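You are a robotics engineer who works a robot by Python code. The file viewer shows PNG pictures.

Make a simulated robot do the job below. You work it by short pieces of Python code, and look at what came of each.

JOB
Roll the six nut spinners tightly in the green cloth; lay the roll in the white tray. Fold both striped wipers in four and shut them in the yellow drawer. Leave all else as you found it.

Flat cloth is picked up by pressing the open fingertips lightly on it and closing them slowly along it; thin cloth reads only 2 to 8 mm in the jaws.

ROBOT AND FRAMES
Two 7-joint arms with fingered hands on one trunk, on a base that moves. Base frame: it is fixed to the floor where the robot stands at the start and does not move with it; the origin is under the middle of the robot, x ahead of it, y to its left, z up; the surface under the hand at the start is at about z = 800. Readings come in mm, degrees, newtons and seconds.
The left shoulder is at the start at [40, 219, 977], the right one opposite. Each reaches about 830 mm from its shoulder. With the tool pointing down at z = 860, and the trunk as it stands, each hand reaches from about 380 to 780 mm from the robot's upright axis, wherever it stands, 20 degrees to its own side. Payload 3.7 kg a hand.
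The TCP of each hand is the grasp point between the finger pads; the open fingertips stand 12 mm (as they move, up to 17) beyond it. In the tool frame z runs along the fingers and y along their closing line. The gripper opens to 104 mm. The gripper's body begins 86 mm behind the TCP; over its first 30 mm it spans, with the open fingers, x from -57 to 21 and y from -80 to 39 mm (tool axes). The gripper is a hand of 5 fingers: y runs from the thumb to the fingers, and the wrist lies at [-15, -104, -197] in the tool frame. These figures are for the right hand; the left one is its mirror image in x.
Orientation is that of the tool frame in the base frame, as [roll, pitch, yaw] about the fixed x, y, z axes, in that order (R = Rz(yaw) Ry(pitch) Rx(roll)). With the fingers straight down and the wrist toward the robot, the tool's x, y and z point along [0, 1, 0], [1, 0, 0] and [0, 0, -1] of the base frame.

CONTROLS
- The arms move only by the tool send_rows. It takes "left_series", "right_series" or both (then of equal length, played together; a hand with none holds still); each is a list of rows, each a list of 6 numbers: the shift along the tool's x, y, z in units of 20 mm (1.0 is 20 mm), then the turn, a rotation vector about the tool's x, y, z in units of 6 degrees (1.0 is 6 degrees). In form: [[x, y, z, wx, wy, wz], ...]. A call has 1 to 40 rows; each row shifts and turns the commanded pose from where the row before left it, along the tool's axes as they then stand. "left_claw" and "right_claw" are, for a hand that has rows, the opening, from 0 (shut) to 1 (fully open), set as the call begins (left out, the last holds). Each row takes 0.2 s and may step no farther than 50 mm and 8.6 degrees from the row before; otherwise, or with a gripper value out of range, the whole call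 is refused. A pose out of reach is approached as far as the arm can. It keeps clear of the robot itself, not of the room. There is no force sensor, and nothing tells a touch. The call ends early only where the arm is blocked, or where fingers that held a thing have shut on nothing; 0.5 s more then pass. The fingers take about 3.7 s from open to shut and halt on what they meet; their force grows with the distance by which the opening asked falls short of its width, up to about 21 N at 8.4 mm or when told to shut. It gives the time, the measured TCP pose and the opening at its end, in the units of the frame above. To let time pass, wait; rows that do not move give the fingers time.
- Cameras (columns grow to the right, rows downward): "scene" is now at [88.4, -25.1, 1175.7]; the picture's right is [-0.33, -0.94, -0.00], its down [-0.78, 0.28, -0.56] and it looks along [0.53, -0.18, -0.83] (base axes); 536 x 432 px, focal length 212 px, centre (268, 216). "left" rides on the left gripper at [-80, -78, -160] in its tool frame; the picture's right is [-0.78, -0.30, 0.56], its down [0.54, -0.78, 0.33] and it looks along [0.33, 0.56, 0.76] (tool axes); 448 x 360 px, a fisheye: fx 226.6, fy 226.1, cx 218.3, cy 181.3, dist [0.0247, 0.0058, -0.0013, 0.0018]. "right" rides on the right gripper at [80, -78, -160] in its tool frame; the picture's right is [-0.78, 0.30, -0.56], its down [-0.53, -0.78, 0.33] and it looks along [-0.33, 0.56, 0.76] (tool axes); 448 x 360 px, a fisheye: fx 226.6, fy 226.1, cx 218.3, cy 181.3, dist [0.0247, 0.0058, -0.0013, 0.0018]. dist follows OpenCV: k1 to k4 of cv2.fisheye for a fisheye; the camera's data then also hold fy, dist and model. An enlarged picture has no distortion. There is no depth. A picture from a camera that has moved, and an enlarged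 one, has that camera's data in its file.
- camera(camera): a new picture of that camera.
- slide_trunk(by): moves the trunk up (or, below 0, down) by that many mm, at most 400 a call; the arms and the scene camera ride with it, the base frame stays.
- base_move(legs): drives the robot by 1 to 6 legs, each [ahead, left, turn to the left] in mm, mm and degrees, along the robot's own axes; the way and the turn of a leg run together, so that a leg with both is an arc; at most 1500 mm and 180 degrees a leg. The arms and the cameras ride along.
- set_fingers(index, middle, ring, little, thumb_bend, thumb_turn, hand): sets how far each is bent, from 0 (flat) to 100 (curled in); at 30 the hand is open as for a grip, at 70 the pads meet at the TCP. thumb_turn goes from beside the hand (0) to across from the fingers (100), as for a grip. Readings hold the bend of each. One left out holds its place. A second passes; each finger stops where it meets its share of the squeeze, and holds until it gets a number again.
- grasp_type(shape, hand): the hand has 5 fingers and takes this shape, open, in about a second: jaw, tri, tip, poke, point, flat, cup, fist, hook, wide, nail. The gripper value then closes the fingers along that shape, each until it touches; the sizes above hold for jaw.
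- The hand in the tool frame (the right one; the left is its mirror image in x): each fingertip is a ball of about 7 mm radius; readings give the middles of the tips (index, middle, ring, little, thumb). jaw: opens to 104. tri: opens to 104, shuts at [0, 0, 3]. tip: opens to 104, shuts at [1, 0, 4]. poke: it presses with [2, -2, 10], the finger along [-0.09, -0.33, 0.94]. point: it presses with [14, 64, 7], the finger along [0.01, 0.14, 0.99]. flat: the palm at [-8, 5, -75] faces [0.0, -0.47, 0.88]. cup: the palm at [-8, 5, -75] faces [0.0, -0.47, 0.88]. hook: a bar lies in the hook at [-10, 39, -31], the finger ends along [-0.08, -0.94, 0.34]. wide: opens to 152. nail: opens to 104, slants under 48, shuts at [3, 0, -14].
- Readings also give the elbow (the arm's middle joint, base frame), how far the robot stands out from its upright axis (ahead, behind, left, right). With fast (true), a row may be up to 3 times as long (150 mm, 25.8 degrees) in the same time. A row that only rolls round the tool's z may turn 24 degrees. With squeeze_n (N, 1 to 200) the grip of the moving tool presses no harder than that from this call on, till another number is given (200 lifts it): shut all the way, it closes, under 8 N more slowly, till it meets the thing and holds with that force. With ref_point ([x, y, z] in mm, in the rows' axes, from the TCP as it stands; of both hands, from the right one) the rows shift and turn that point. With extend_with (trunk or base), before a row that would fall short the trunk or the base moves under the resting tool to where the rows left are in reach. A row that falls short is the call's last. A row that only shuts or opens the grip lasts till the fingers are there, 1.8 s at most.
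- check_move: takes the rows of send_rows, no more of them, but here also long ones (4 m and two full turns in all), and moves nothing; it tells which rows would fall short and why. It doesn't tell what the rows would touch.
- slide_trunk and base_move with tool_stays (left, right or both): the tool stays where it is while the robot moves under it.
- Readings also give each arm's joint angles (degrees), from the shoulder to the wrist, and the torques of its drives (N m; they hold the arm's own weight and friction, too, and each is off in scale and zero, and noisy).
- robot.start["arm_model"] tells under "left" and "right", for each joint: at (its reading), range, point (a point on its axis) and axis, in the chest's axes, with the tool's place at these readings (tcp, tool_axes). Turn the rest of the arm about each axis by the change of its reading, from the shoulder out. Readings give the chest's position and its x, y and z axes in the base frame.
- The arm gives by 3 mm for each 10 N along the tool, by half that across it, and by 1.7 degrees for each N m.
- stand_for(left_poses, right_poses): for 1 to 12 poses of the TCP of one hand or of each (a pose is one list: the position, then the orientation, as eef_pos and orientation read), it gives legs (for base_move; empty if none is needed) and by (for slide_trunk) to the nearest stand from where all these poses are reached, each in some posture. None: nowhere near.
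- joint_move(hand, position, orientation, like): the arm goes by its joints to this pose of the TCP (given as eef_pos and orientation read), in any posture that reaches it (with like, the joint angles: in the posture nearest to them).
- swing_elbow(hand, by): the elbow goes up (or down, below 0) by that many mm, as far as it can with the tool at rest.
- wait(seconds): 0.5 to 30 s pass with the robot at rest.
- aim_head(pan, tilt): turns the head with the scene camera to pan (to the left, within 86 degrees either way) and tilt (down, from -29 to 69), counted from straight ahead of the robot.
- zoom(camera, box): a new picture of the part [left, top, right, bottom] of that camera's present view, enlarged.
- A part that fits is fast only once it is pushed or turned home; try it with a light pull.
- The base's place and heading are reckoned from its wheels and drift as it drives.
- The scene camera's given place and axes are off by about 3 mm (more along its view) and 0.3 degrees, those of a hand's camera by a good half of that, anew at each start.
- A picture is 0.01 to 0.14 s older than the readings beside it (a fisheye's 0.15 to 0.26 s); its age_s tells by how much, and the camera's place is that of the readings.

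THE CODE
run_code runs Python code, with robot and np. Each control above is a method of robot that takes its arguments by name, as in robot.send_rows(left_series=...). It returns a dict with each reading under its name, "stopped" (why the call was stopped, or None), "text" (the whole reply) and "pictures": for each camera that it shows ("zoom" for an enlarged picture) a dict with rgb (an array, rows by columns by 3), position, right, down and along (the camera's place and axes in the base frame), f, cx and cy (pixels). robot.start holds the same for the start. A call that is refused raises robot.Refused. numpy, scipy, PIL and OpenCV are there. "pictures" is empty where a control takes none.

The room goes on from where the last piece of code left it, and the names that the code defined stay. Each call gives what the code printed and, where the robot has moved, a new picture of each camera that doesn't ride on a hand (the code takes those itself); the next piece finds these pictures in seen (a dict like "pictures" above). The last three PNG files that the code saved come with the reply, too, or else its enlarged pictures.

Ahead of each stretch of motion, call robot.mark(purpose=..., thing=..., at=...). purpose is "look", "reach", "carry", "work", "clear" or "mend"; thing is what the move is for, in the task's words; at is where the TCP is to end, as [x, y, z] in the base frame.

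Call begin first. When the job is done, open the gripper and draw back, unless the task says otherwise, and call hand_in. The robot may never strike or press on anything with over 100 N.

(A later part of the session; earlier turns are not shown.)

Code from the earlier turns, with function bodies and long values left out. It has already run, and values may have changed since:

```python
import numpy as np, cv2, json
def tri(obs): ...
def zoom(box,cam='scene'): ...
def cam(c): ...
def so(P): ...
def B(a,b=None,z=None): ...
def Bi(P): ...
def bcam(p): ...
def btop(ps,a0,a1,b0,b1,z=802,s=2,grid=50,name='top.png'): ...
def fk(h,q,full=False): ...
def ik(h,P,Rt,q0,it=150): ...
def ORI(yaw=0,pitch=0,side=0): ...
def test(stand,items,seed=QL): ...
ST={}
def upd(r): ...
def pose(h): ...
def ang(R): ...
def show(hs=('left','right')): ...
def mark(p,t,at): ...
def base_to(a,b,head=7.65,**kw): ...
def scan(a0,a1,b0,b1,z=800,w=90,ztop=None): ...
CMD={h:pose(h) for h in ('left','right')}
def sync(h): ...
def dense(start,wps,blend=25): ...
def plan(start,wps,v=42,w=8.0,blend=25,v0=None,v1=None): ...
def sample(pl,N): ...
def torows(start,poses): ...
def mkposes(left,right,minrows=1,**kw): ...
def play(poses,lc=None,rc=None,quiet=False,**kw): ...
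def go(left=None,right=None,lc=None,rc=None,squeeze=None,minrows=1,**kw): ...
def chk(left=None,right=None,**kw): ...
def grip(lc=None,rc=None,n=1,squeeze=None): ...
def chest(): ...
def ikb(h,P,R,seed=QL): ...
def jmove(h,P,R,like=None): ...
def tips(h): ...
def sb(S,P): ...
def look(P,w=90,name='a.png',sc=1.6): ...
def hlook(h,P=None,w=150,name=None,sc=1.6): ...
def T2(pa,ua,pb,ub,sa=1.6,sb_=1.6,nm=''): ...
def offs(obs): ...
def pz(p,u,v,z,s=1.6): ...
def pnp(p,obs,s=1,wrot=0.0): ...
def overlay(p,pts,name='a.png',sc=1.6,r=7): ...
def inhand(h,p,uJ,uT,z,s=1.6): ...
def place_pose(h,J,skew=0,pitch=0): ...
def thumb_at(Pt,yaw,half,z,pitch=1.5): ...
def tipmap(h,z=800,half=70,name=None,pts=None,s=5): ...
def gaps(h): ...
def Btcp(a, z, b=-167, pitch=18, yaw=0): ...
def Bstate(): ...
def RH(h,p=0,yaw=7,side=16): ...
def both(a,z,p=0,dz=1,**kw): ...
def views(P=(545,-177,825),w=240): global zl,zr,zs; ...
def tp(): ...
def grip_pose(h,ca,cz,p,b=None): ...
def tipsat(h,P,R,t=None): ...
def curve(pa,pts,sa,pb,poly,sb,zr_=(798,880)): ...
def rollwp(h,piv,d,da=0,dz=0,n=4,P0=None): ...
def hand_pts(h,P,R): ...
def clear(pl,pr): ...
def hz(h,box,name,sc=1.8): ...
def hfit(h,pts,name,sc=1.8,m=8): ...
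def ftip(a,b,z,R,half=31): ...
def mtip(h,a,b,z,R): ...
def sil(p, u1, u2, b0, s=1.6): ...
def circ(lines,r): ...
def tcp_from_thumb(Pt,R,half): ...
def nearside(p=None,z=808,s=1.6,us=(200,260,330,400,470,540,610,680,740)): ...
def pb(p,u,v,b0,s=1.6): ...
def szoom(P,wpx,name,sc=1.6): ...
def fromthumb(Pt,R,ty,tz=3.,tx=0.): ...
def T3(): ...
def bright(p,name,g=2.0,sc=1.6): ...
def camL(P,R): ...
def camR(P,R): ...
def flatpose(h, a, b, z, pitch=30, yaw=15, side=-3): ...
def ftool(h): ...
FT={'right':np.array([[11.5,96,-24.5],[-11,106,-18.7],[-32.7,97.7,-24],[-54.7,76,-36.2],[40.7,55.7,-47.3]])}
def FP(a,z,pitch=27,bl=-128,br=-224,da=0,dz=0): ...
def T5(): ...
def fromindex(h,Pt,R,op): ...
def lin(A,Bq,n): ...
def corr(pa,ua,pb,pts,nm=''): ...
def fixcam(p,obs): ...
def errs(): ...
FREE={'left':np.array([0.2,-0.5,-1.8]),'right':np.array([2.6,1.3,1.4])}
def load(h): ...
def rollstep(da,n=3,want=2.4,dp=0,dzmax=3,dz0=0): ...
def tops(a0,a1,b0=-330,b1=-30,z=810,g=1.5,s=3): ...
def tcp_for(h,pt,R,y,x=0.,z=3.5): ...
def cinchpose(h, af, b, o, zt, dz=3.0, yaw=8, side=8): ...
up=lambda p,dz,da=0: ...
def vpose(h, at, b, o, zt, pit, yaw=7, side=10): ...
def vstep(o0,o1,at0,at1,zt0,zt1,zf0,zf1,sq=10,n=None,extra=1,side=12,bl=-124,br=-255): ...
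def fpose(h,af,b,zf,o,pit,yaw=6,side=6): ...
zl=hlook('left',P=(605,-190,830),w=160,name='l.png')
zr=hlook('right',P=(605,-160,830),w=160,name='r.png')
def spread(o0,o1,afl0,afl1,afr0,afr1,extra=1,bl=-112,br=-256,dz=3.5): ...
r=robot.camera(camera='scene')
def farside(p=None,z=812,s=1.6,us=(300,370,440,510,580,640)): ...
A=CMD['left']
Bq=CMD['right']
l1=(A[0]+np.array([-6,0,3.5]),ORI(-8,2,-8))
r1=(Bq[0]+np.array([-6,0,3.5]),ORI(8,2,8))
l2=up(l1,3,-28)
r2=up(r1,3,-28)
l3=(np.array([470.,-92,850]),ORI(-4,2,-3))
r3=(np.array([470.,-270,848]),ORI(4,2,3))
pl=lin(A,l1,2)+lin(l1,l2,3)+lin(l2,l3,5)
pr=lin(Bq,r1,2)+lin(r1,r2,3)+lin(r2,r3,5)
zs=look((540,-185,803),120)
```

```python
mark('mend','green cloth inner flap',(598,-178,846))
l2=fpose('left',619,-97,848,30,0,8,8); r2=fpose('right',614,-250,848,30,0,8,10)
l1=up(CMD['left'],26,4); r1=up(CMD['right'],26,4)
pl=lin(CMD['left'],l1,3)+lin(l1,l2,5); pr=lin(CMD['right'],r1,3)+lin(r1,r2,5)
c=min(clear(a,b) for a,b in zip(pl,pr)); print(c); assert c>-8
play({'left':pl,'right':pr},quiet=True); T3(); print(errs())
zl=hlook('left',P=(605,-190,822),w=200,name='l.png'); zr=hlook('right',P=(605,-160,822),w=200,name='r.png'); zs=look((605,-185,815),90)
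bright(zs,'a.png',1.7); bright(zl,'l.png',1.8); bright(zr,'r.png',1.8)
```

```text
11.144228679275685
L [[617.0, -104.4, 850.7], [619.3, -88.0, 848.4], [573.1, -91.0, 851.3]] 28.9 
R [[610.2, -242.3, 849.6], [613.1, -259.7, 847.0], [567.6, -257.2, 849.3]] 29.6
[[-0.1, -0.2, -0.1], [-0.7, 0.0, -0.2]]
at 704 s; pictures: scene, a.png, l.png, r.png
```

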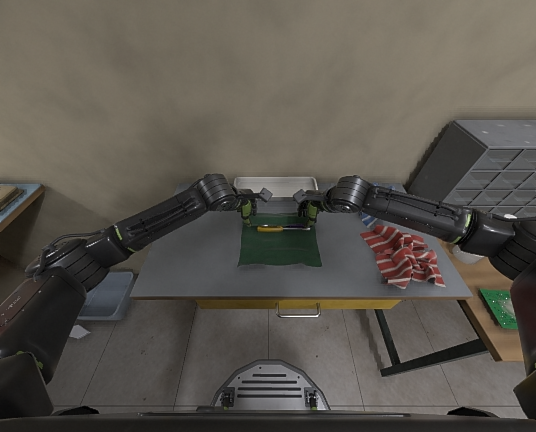

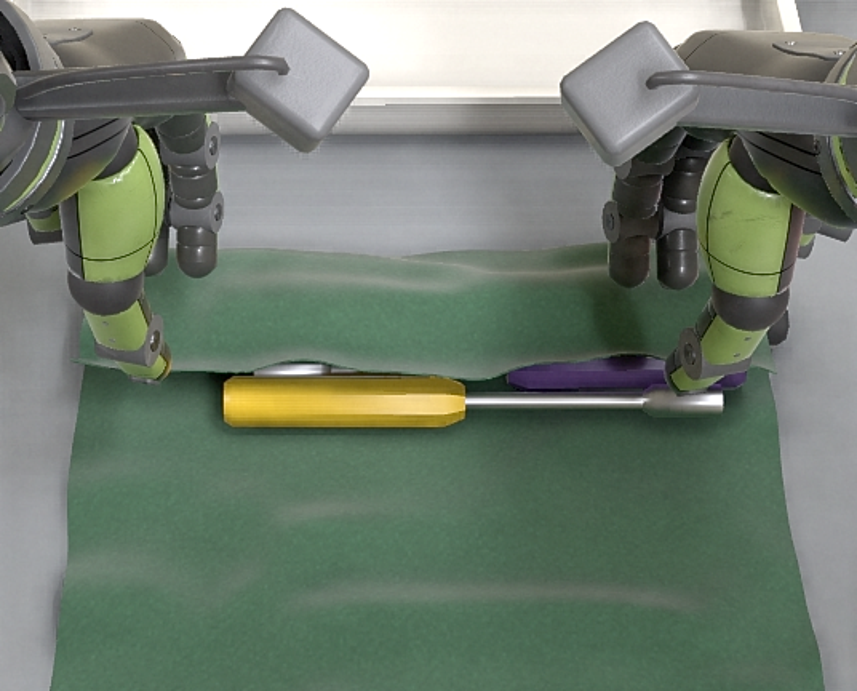

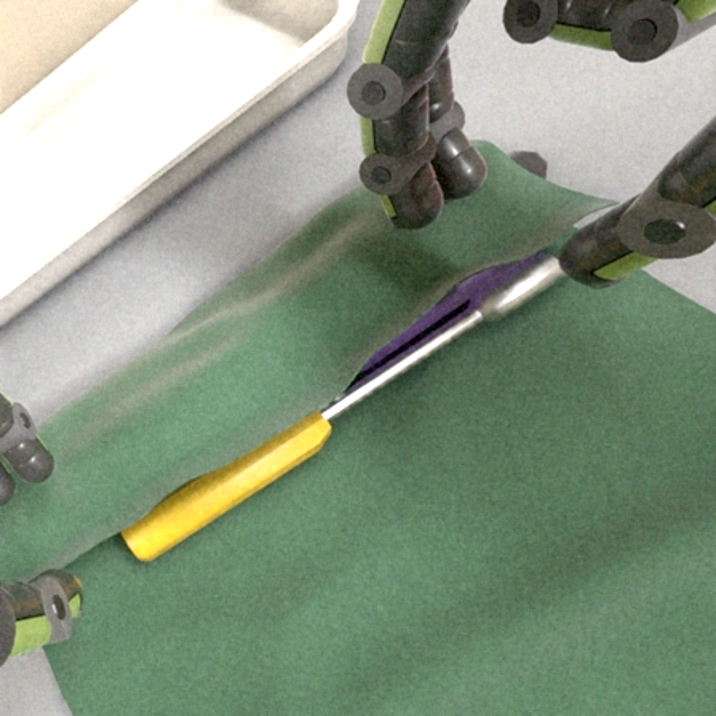

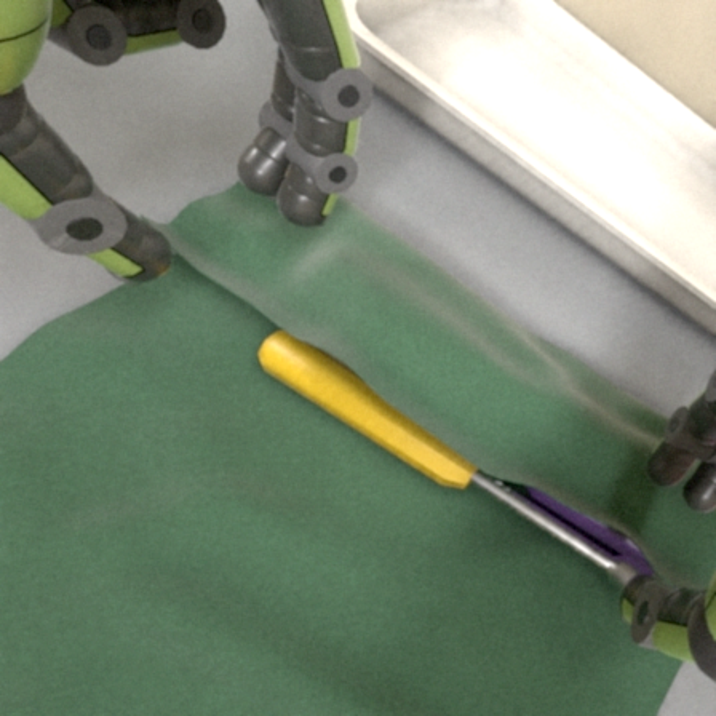

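```python
FREE['left']=np.array([-0.1,-0.2,-0.1]); FREE['right']=np.array([-0.5,0.1,-0.2])
l3=fpose('left',617,-97,830,30,-3,8,8); r3=fpose('right',615,-250,835,30,0,8,10)
play({'left':lin(CMD['left'],l3,3),'right':lin(CMD['right'],r3,3)},quiet=True); T3(); print('load',load('left').round(1),load('right').round(1))
zl=hlook('left',P=(605,-190,822),w=200,name='l.png'); zr=hlook('right',P=(605,-160,822),w=200,name='r.png'); zs=look((605,-185,815),90)
bright(zs,'a.png',1.7); bright(zl,'l.png',1.8); bright(zr,'r.png',1.8)
```

```text
L [[615.5, -104.4, 831.5], [617.7, -88.0, 829.3], [571.7, -91.2, 834.5]] 28.9 
R [[611.3, -241.8, 836.3], [614.3, -259.2, 833.7], [568.8, -256.7, 836.0]] 29.6
load [0.6 0.  0.6] [-0.5  0.2 -0.1]
at 706 s; pictures: scene, a.png, l.png, r.png
```

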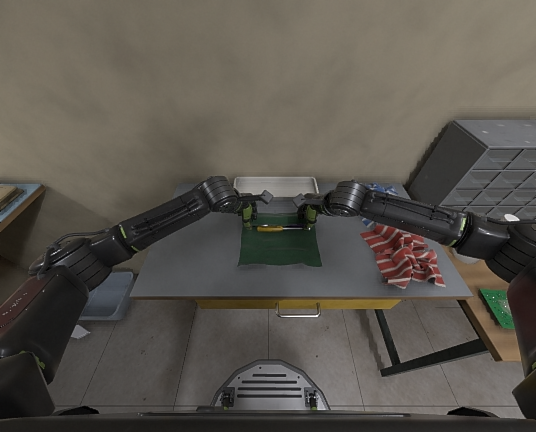

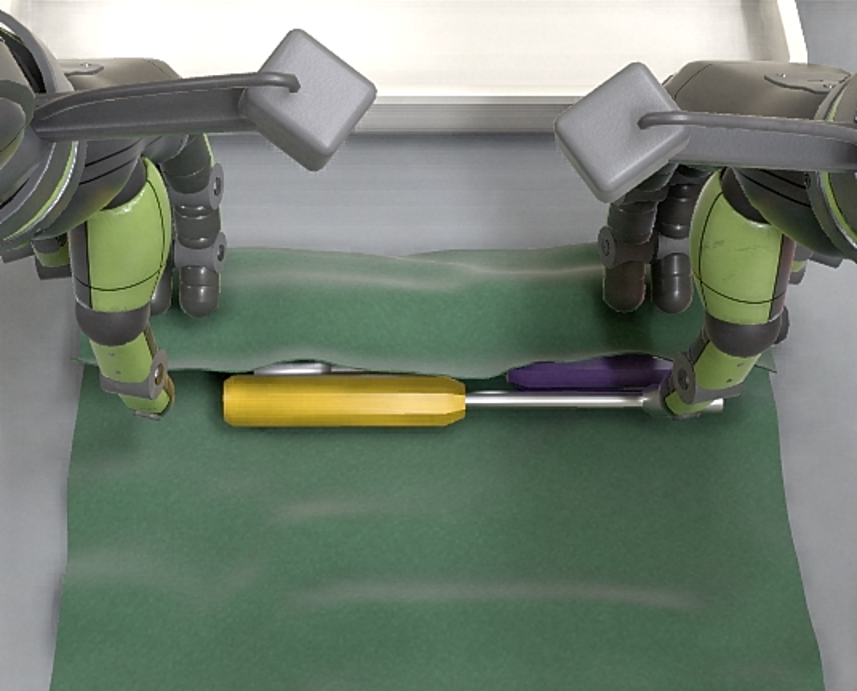

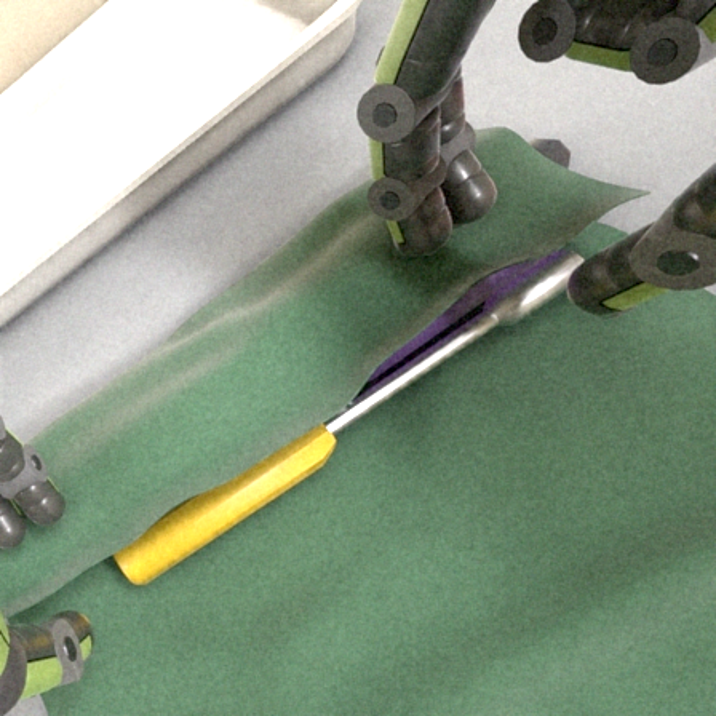

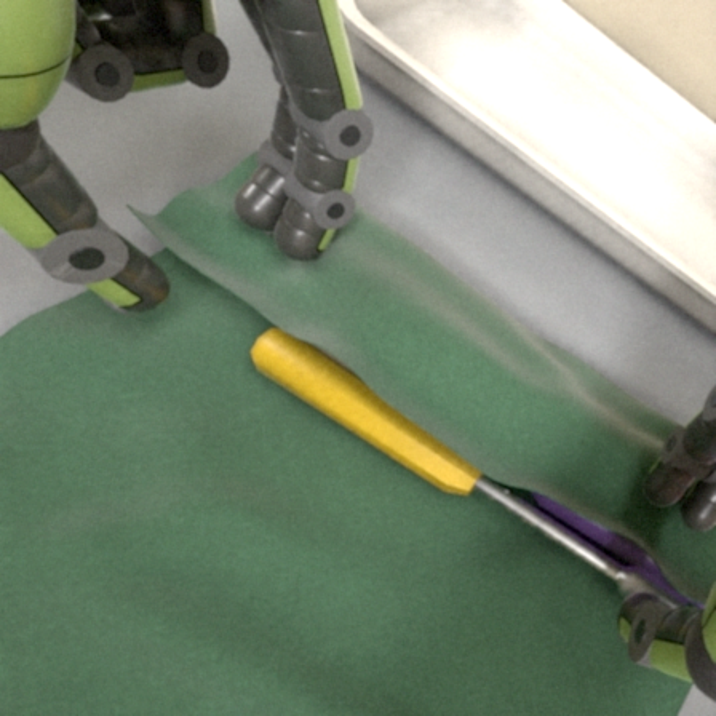

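```python
eL=[(0,612),(60,582),(115,552),(160,515),(200,490),(260,455),(320,425),(345,405),(375,358),(430,315),(480,277),(540,255),(590,225),(648,192)]
for u in [(180,368),(210,371),(300,360),(560,360),(610,353),(650,355)]:
    corr(zs,u,zl,eL,nm=str(u))
T2(zl,(648,192),zs,(777,373),nm='right corner'); print(pb(zr,127,205,-50), pb(zs,75,358,-60))
T2(zl,(570,155),zs,(789,325),nm='black end')
```

```text
(180, 368) [591.5 -99.2 824.2] 0.2 [ 71. 576.]
(210, 371) [ 590.3 -109.2  824.2] 0.0 [ 96. 562.]
(300, 360) [ 587.2 -139.9  833.8] 0.0 [170. 509.]
(560, 360) [ 592.7 -228.   827.2] 0.1 [405. 334.]
(610, 353) [ 591.7 -244.3  832.2] 0.1 [460. 292.]
(650, 355) [ 587.5 -256.8  836.1] 0.0 [516. 264.]
right corner [ 587.6 -300.7  825.3] [0.8 0.8]
[597.4 -50.  818. ] [611.4 -60.  805.6]
black end [ 617.4 -311.   814.5] [1.4 1.4]
at 706 s; pictures: none, as the robot has not moved
```

```python
l3=fpose('left',617,-97,826,30,15,8,8); r3=fpose('right',614,-250,829.5,30,4,8,10)
play({'left':lin(CMD['left'],l3,3),'right':lin(CMD['right'],r3,3)},quiet=True); T3(); print('load',load('left').round(1),load('right').round(1))
zl=hlook('left',P=(605,-190,822),w=200,name='l.png'); zr=hlook('right',P=(605,-160,822),w=200,name='r.png'); zs=look((605,-185,815),90)
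bright(zs,'a.png',1.7); bright(zl,'l.png',1.8); bright(zr,'r.png',1.8)
```

```text
L [[614.0, -104.7, 828.3], [617.0, -88.4, 826.1], [571.5, -91.6, 817.1]] 28.9 
R [[610.3, -242.2, 831.8], [613.4, -259.5, 829.2], [567.8, -257.1, 828.5]] 29.6
load [-0.7 -0.2  1.8] [-0.5 -0.1  1. ]
at 707 s; pictures: scene, a.png, l.png, r.png
```

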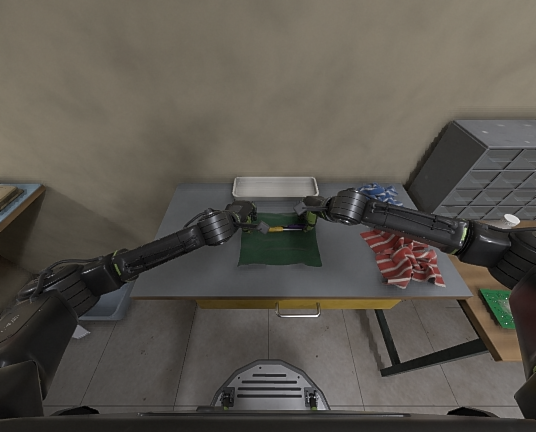

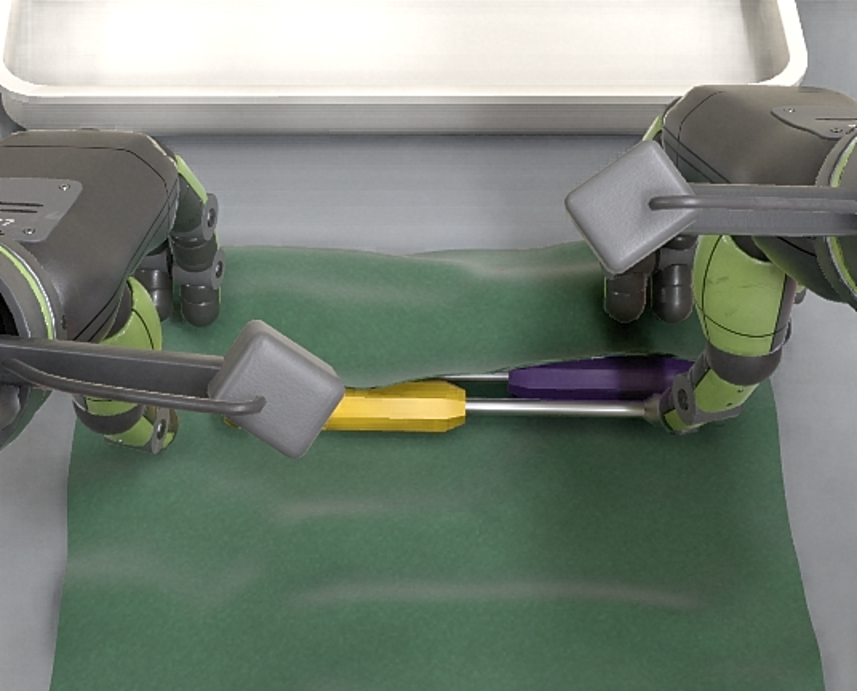

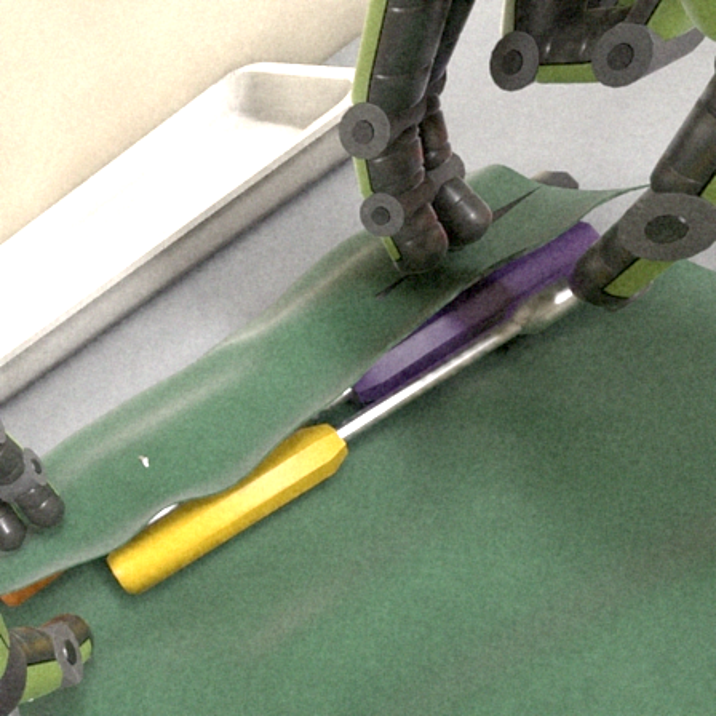

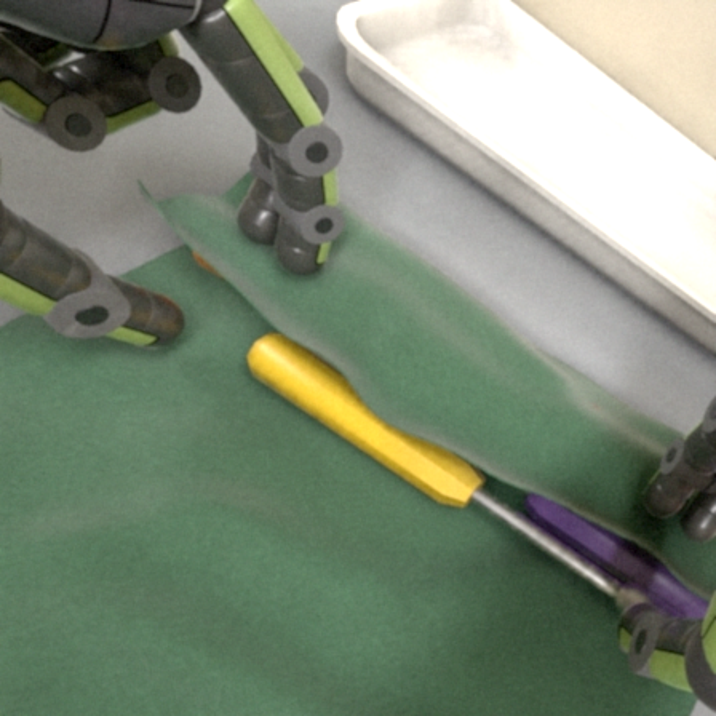

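```python
ra=fpose('right',614,-250,830,30,10,8,10); la=fpose('left',617,-97,827.2,30,17,8,8)
play({'left':[la],'right':[ra]},quiet=True)
pl=[];pr=[]
for k in range(1,8):
    t=min(1,k/5.4); o=30*(1-t)
    pl.append(fpose('left',617-6*t,-97,827.2+1.2*t,o,17+3*t,8,8)); pr.append(fpose('right',614-4*t,-250,830+0.5*t,o,10+2*t,8,10))
play({'left':pl,'right':pr},lc=0,rc=0,quiet=True,squeeze_n=15); T3(); print('load',load('left').round(1),load('right').round(1),gaps('left')[0],gaps('right')[0])
l2=up(pl[-1],12,-10); r2=up(pr[-1],12,-10)
play({'left':lin(pl[-1],l2,2),'right':lin(pr[-1],r2,2)},quiet=True); print(gaps('left')[0],gaps('right')[0])
zl=hlook('left',P=(600,-190,822),w=200,name='l.png'); zr=hlook('right',P=(600,-160,822),w=200,name='r.png'); zs=look((605,-185,815),90)
bright(zs,'a.png',1.7); bright(zl,'l.png',1.8); bright(zr,'r.png',1.8)
```

```text
L [[603.3, -104.6, 827.7], [605.6, -89.7, 826.6], [599.3, -95.9, 825.0]] 0.0 
R [[602.2, -241.6, 830.8], [605.1, -259.5, 827.9], [596.4, -251.7, 827.1]] 0.0
load [-0.1 -0.3  1.1] [ 0.  -0.7  0.7] [10.  9.] [12.3 11.7]
[9.  9.3] [ 9.5 10.4]
at 712 s; pictures: scene, a.png, l.png, r.png
```

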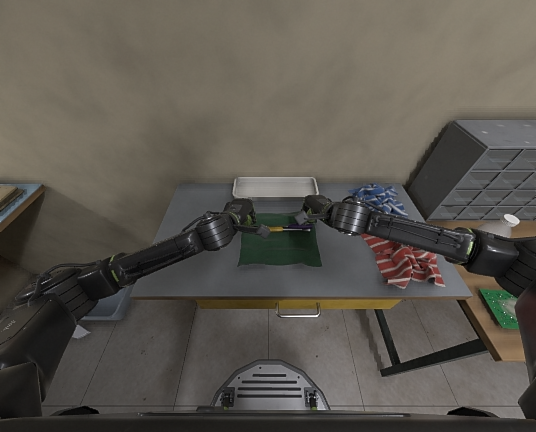

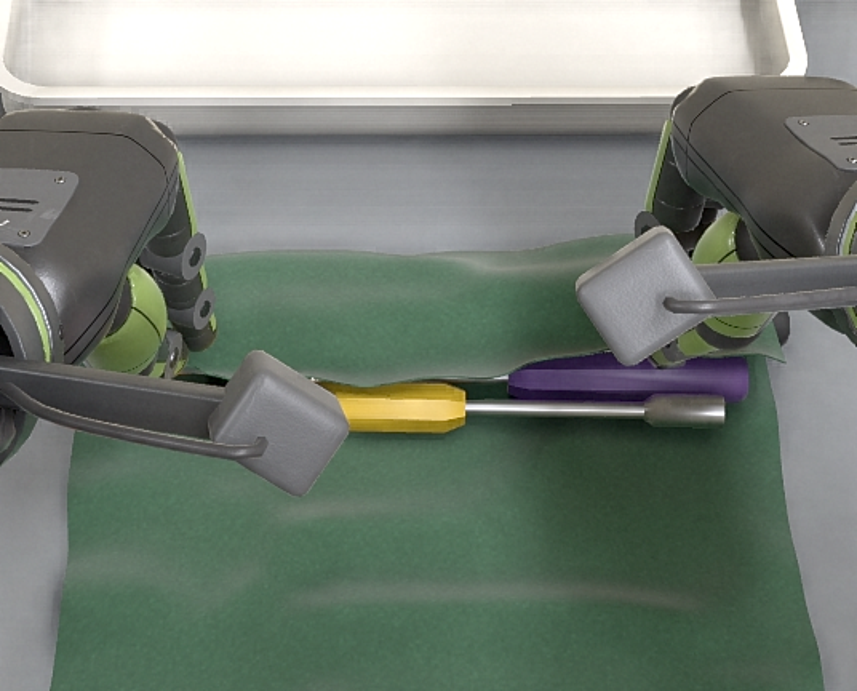

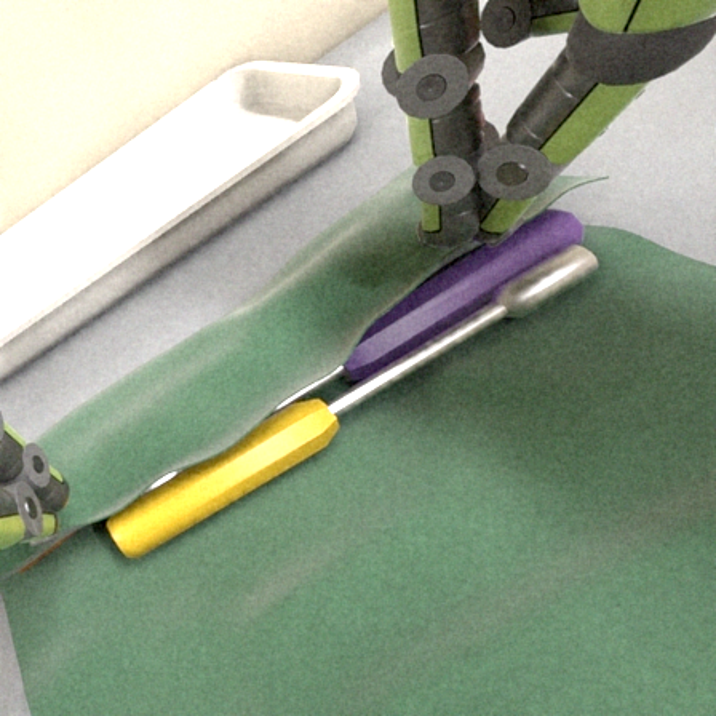

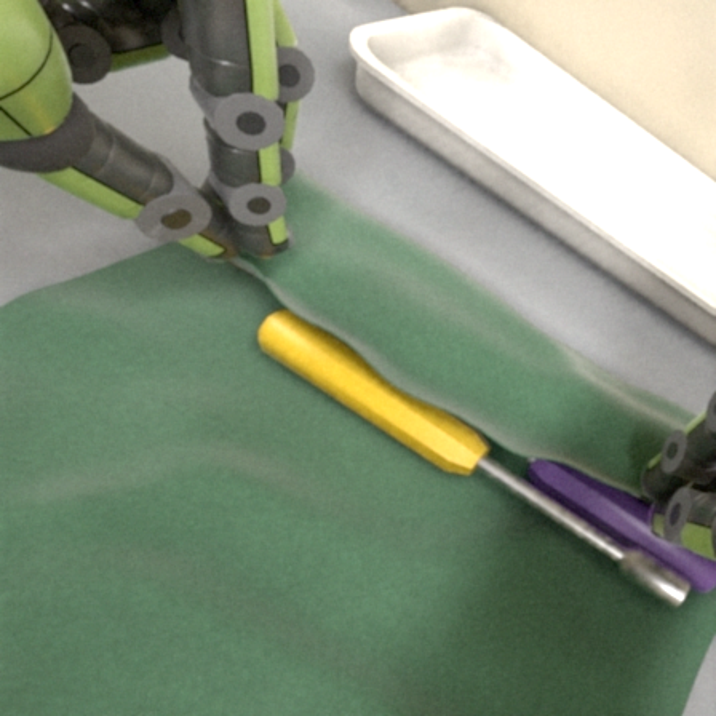

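```python
mark('mend','black nut spinner',(612,-300,814))
Rr=ORI(2,2,15)
def idx(h,pt,R):  # closed pinch, index tip centre at pt
    s=1 if h=='right' else -1
    return np.array(pt,float)-R@np.array([8*s,1.5,4.])-FREE[h],R
w=[idx('right',p,Rr) for p in [(612,-285,852),(616,-320,842),(617,-321,814),(617,-290,814)]]
lw=[(CMD['left'][0]+np.array([0,0,30]),CMD['left'][1]),(np.array([590.,-85,890]),ORI(-14,22,-4))]
go(right=w[:3],left=lw,minrows=8)
play({'right':lin(w[2],w[3],5)}); T3(); print(load('right').round(1))
w4=idx('right',(617,-312,818),Rr); w5=idx('right',(612,-305,870),ORI(10,14,8))
mark('clear','black nut spinner',(600,-290,885))
go(right=[w4,w5,(np.array([590.,-275,890]),ORI(14,22,4))],minrows=7)
zl=hlook('left',P=(600,-190,822),w=200,name='l.png'); zr=hlook('right',P=(600,-160,822),w=200,name='r.png'); zs=look((605,-185,815),90)
bright(zs,'a.png',1.7); bright(zl,'l.png',1.8); bright(zr,'r.png',1.8)
```

```text
left 8 rows -> [589.7 -85.9 890.9] [-13.9  21.8  -4. ] err [-0.3 -0.9  0.9] 0.3 open 0.0
right 8 rows -> [ 616.3 -330.6  816.2] [ 2.   2.1 15.1] err [ 0.  -0.7  0.3] 0.2 open 0.0
right 5 rows -> [ 615.5 -299.4  816.1] [ 2.1  2.1 15.1] err [-0.7 -0.5  0.2] 0.2 open 0.0
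L [[590.4, -94.3, 888.5], [596.4, -79.0, 887.9], [584.4, -83.3, 885.9]] 0.0 
R [[612.6, -288.0, 815.4], [614.9, -305.1, 810.7], [610.7, -297.8, 813.0]] 0.0
[-0.2 -0.6  0.4]
right 7 rows -> [ 589.8 -275.3  890.2] [13.9 22.1  4. ] err [-0.2 -0.3  0.2] 0.1 open 0.0
at 719 s; pictures: scene, a.png, l.png, r.png
```

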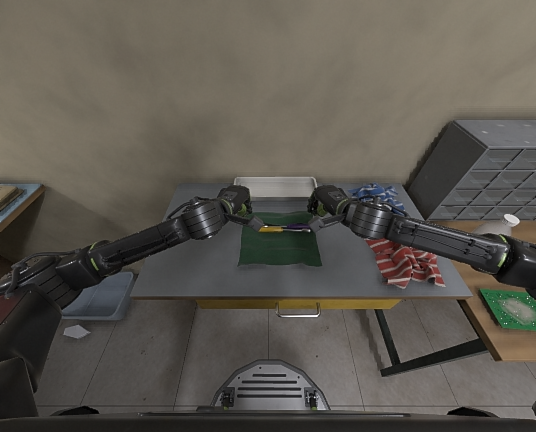

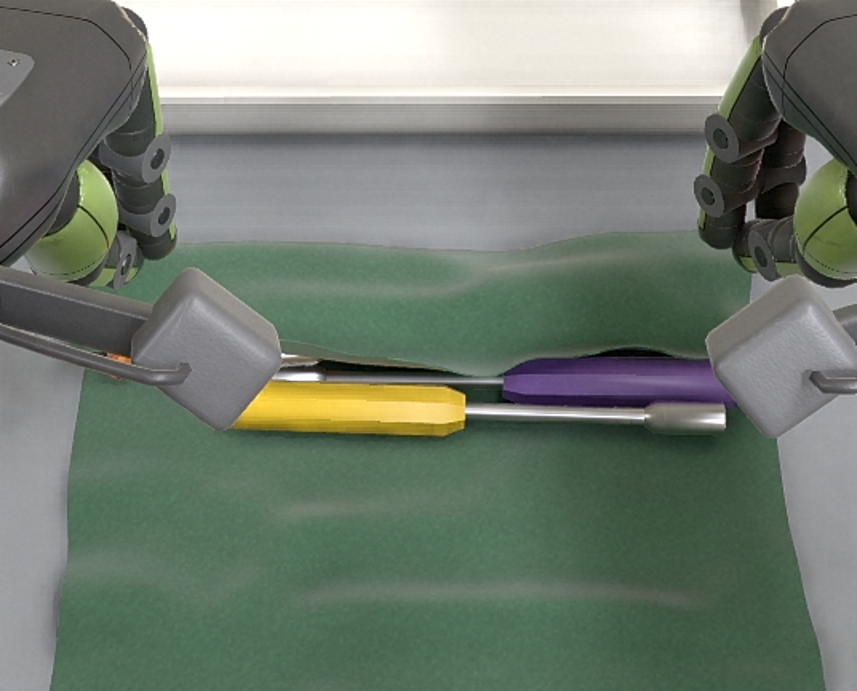

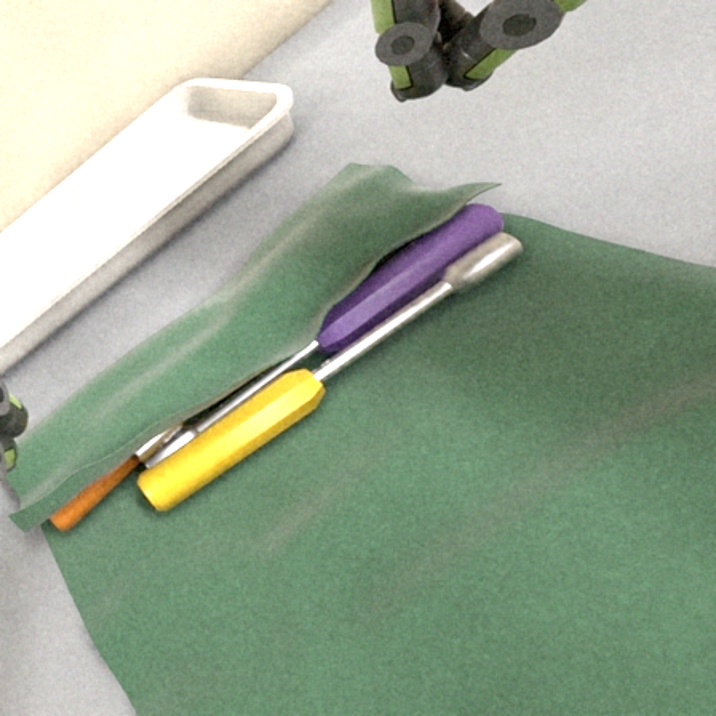

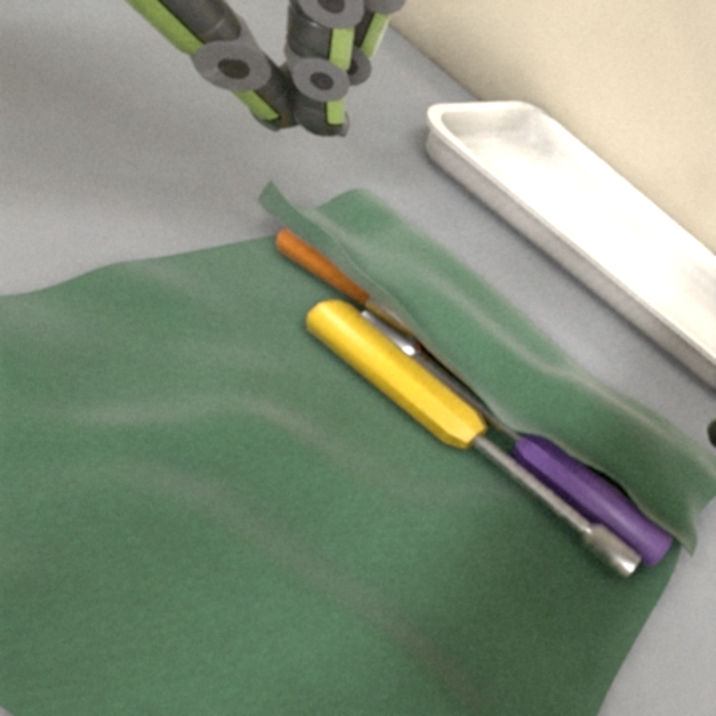

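```python
mark('reach','green cloth roll',(640,-177,860))
print(FT)
for h in ('left','right'): upd(robot.grasp_type(shape='flat',hand=h))
for a in (704,650,600,560):
    l,r=FP(a,828); print(a,l[0].round(0),r[0].round(0),round(clear(l,r),1),'palm',(l[0]+l[1]@np.array([8,5,-75])).round(0), tipsat('left',*l,t=FT['left']).round(0).tolist())
T5()
```

```text
{'right': array([[ 11.5,  96. , -24.5],
       [-11. , 106. , -18.7],
       [-32.7,  97.7, -24. ],
       [-54.7,  76. , -36.2],
       [ 40.7,  55.7, -47.3]]), 'left': array([[-11.5,  96. , -24.5],
       [ 11. , 106. , -18.7],
       [ 32.7,  97.7, -24. ],
       [ 54.7,  76. , -36.2],
       [-40.7,  55.7, -47.3]])}
704 [ 619. -109.  762.] [ 619. -243.  762.] 27.0 palm [594. -91. 832.] [[685.0, -145.0, 828.0], [704.0, -128.0, 827.0], [632.0, -157.0, 830.0]]
650 [ 565. -109.  762.] [ 565. -243.  762.] 27.0 palm [540. -91. 832.] [[631.0, -145.0, 828.0], [650.0, -128.0, 827.0], [578.0, -157.0, 830.0]]
600 [ 515. -109.  762.] [ 515. -243.  762.] 27.0 palm [490. -91. 832.] [[581.0, -145.0, 828.0], [600.0, -128.0, 827.0], [528.0, -157.0, 830.0]]
560 [ 475. -109.  762.] [ 475. -243.  762.] 27.0 palm [450. -91. 832.] [[541.0, -145.0, 828.0], [560.0, -128.0, 827.0], [488.0, -157.0, 830.0]]
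L [[665.0, -114.0, 947.0], [682.0, -96.0, 947.0], [678.0, -73.0, 947.0], [660.0, -44.0, 949.0], [615.0, -129.0, 959.0]] 
R [[663.0, -246.0, 943.0], [680.0, -264.0, 942.0], [675.0, -289.0, 939.0], [655.0, -319.0, 938.0], [611.0, -228.0, 956.0]]
at 721 s; pictures: scene
```

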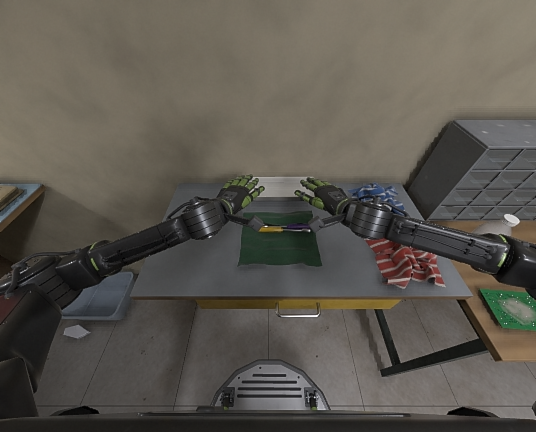

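```python
def FPc(a,z,dz=0,da=0):
    l,r=FP(a,z,da=da,dz=dz); return (l[0]-FREE['left'],l[1]),(r[0]-FREE['right'],r[1])
l1,r1=FPc(698,856); l2,r2=FPc(698,836)
print(chk([l1,l2],[r1,r2]) if False else '')
go(left=[l1,l2],right=[r1,r2],minrows=9)
T5(); print('load',load('left').round(1),load('right').round(1))
views((600,-177,818),260); bright(zs,'a.png',1.5); bright(zl,'l.png',1.5); bright(zr,'r.png',1.5)
```

```text
left 9 rows -> [ 613.4 -109.3  771.4] [-19.9  26.9  -0.2] err [-0.2 -0.6  0.9] 0.2 open 0.0
right 9 rows -> [ 613.3 -243.5  770.7] [20.  26.9  0.2] err [-0.6 -0.4  0.1] 0.3 open 0.0
L [[680.0, -145.0, 833.0], [698.0, -129.0, 836.0], [696.0, -105.0, 836.0], [681.0, -75.0, 838.0], [627.0, -157.0, 840.0]] 
R [[680.0, -208.0, 837.0], [698.0, -225.0, 835.0], [695.0, -248.0, 836.0], [681.0, -278.0, 837.0], [627.0, -195.0, 838.0]]
load [-0.1 -0.4  1. ] [-0.1 -0.5  0.3]
at 723 s; pictures: scene, a.png, l.png, r.png
```

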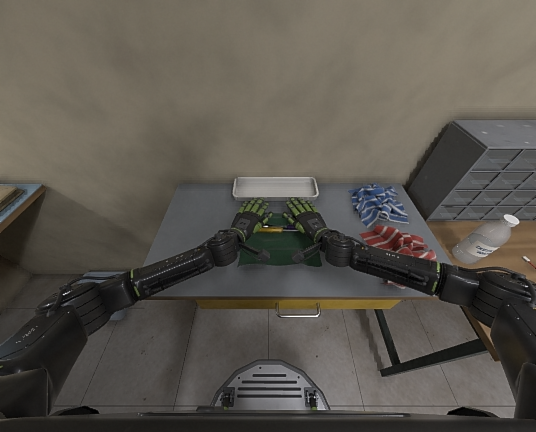

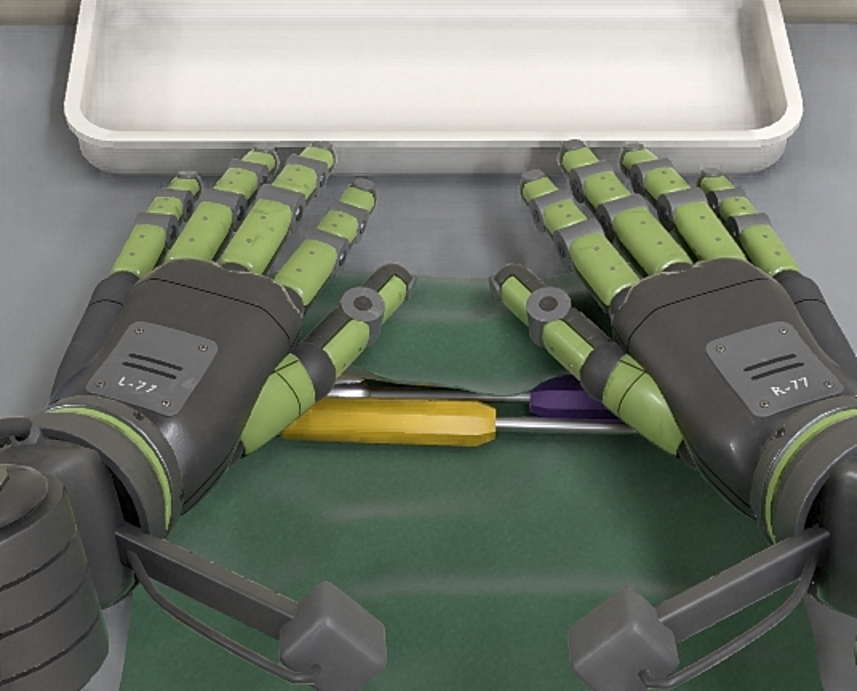

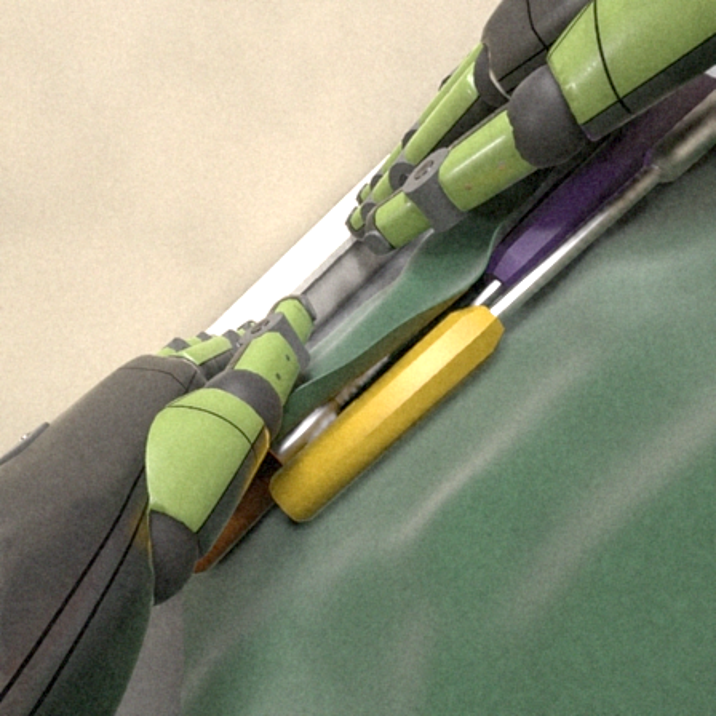

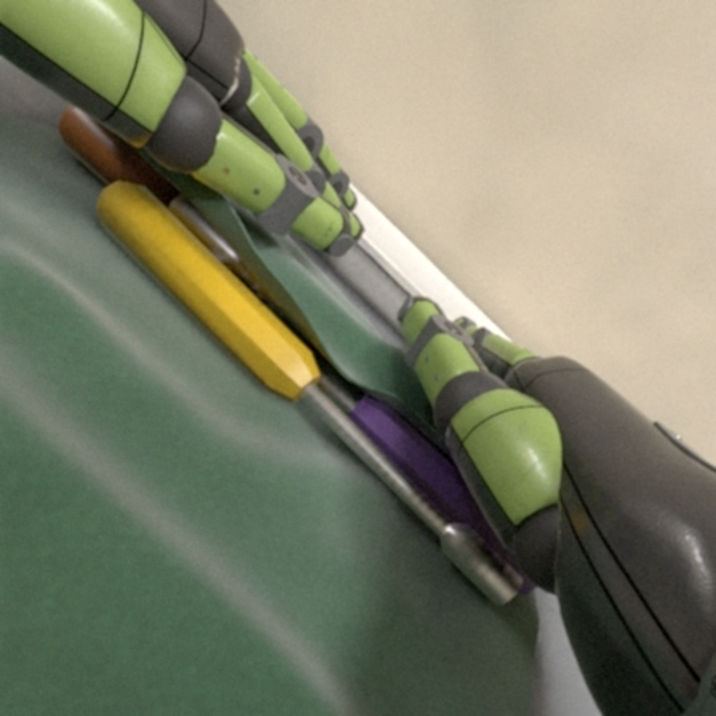

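```python
mark('work','green cloth roll',(560,-177,762))
FREE['left']=np.array([-0.2,-0.6,0.7]); FREE['right']=np.array([-0.5,-0.3,0.1])
def pad(wps,n):
    ls=[FPc(*w)[0] for w in wps]; rs=[FPc(*w)[1] for w in wps]
    play(mkposes(ls,rs,n),quiet=True)
    print('tipz',tips('left')[:,2].round(0),tips('right')[:,2].round(0),'load',load('left').round(1),load('right').round(1))
pad([(690,829),(668,827)],6)
views((595,-177,818),220); bright(zs,'a.png',1.5); bright(zl,'l.png',1.5); bright(zr,'r.png',1.5)
```

```text
tipz [824. 827. 827. 828. 831.] [827. 827. 827. 828. 830.] load [-0.1  0.9  0.5] [-0.2  0.2  0.6]
at 725 s; pictures: scene, a.png, l.png, r.png
```

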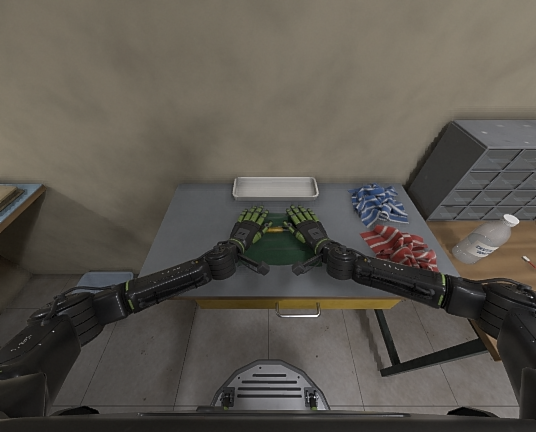

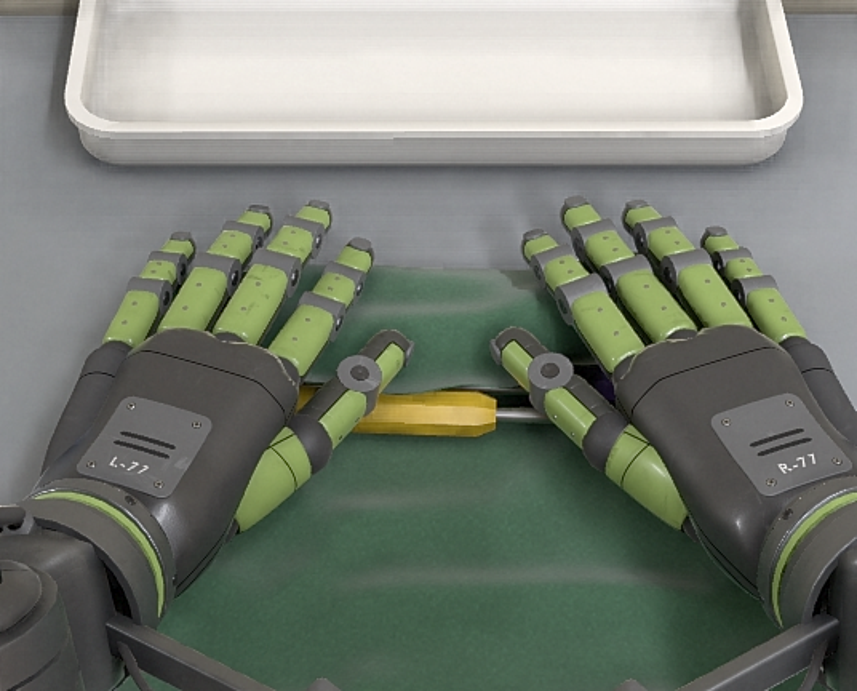

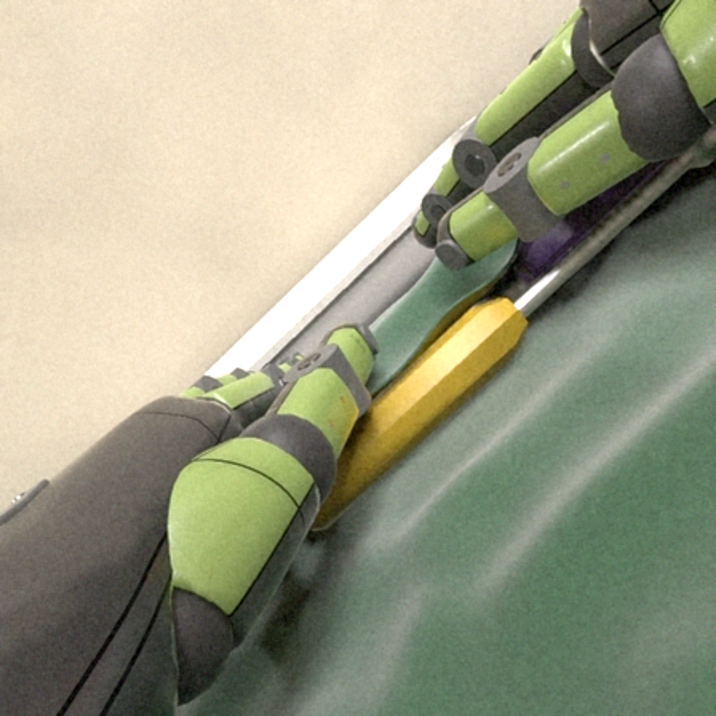

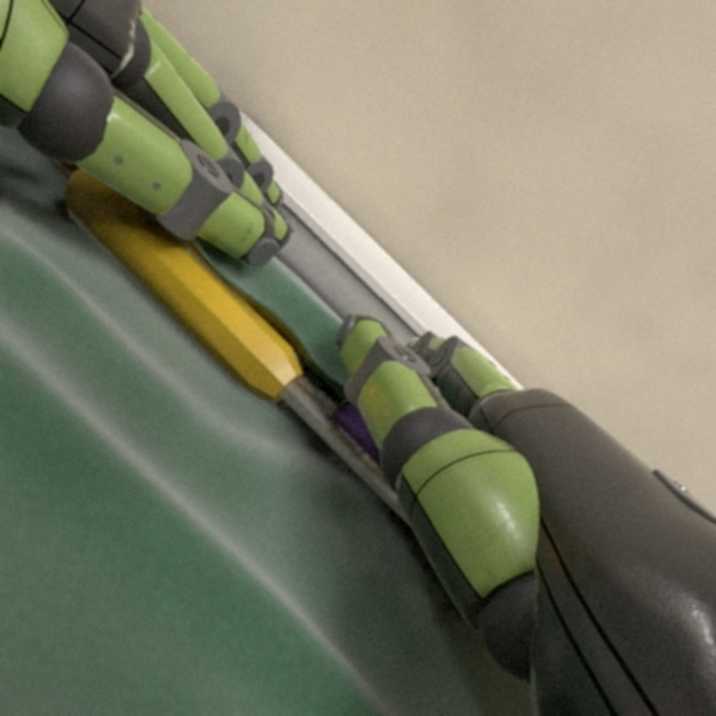

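```python
pad([(646,826)],4)
views((585,-177,818),200); bright(zs,'a.png',1.5); bright(zl,'l.png',1.5); bright(zr,'r.png',1.5)
print(farside(us=(420,450,480)))
```

```text
tipz [824. 825. 826. 827. 830.] [826. 825. 826. 827. 828.] load [ 0.3 -0.4  0.3] [ 0.1 -0.3  0.4]
[[654.0, -169.0], [653.0, -181.0], [653.0, -193.0]]
at 726 s; pictures: scene, a.png, l.png, r.png
```

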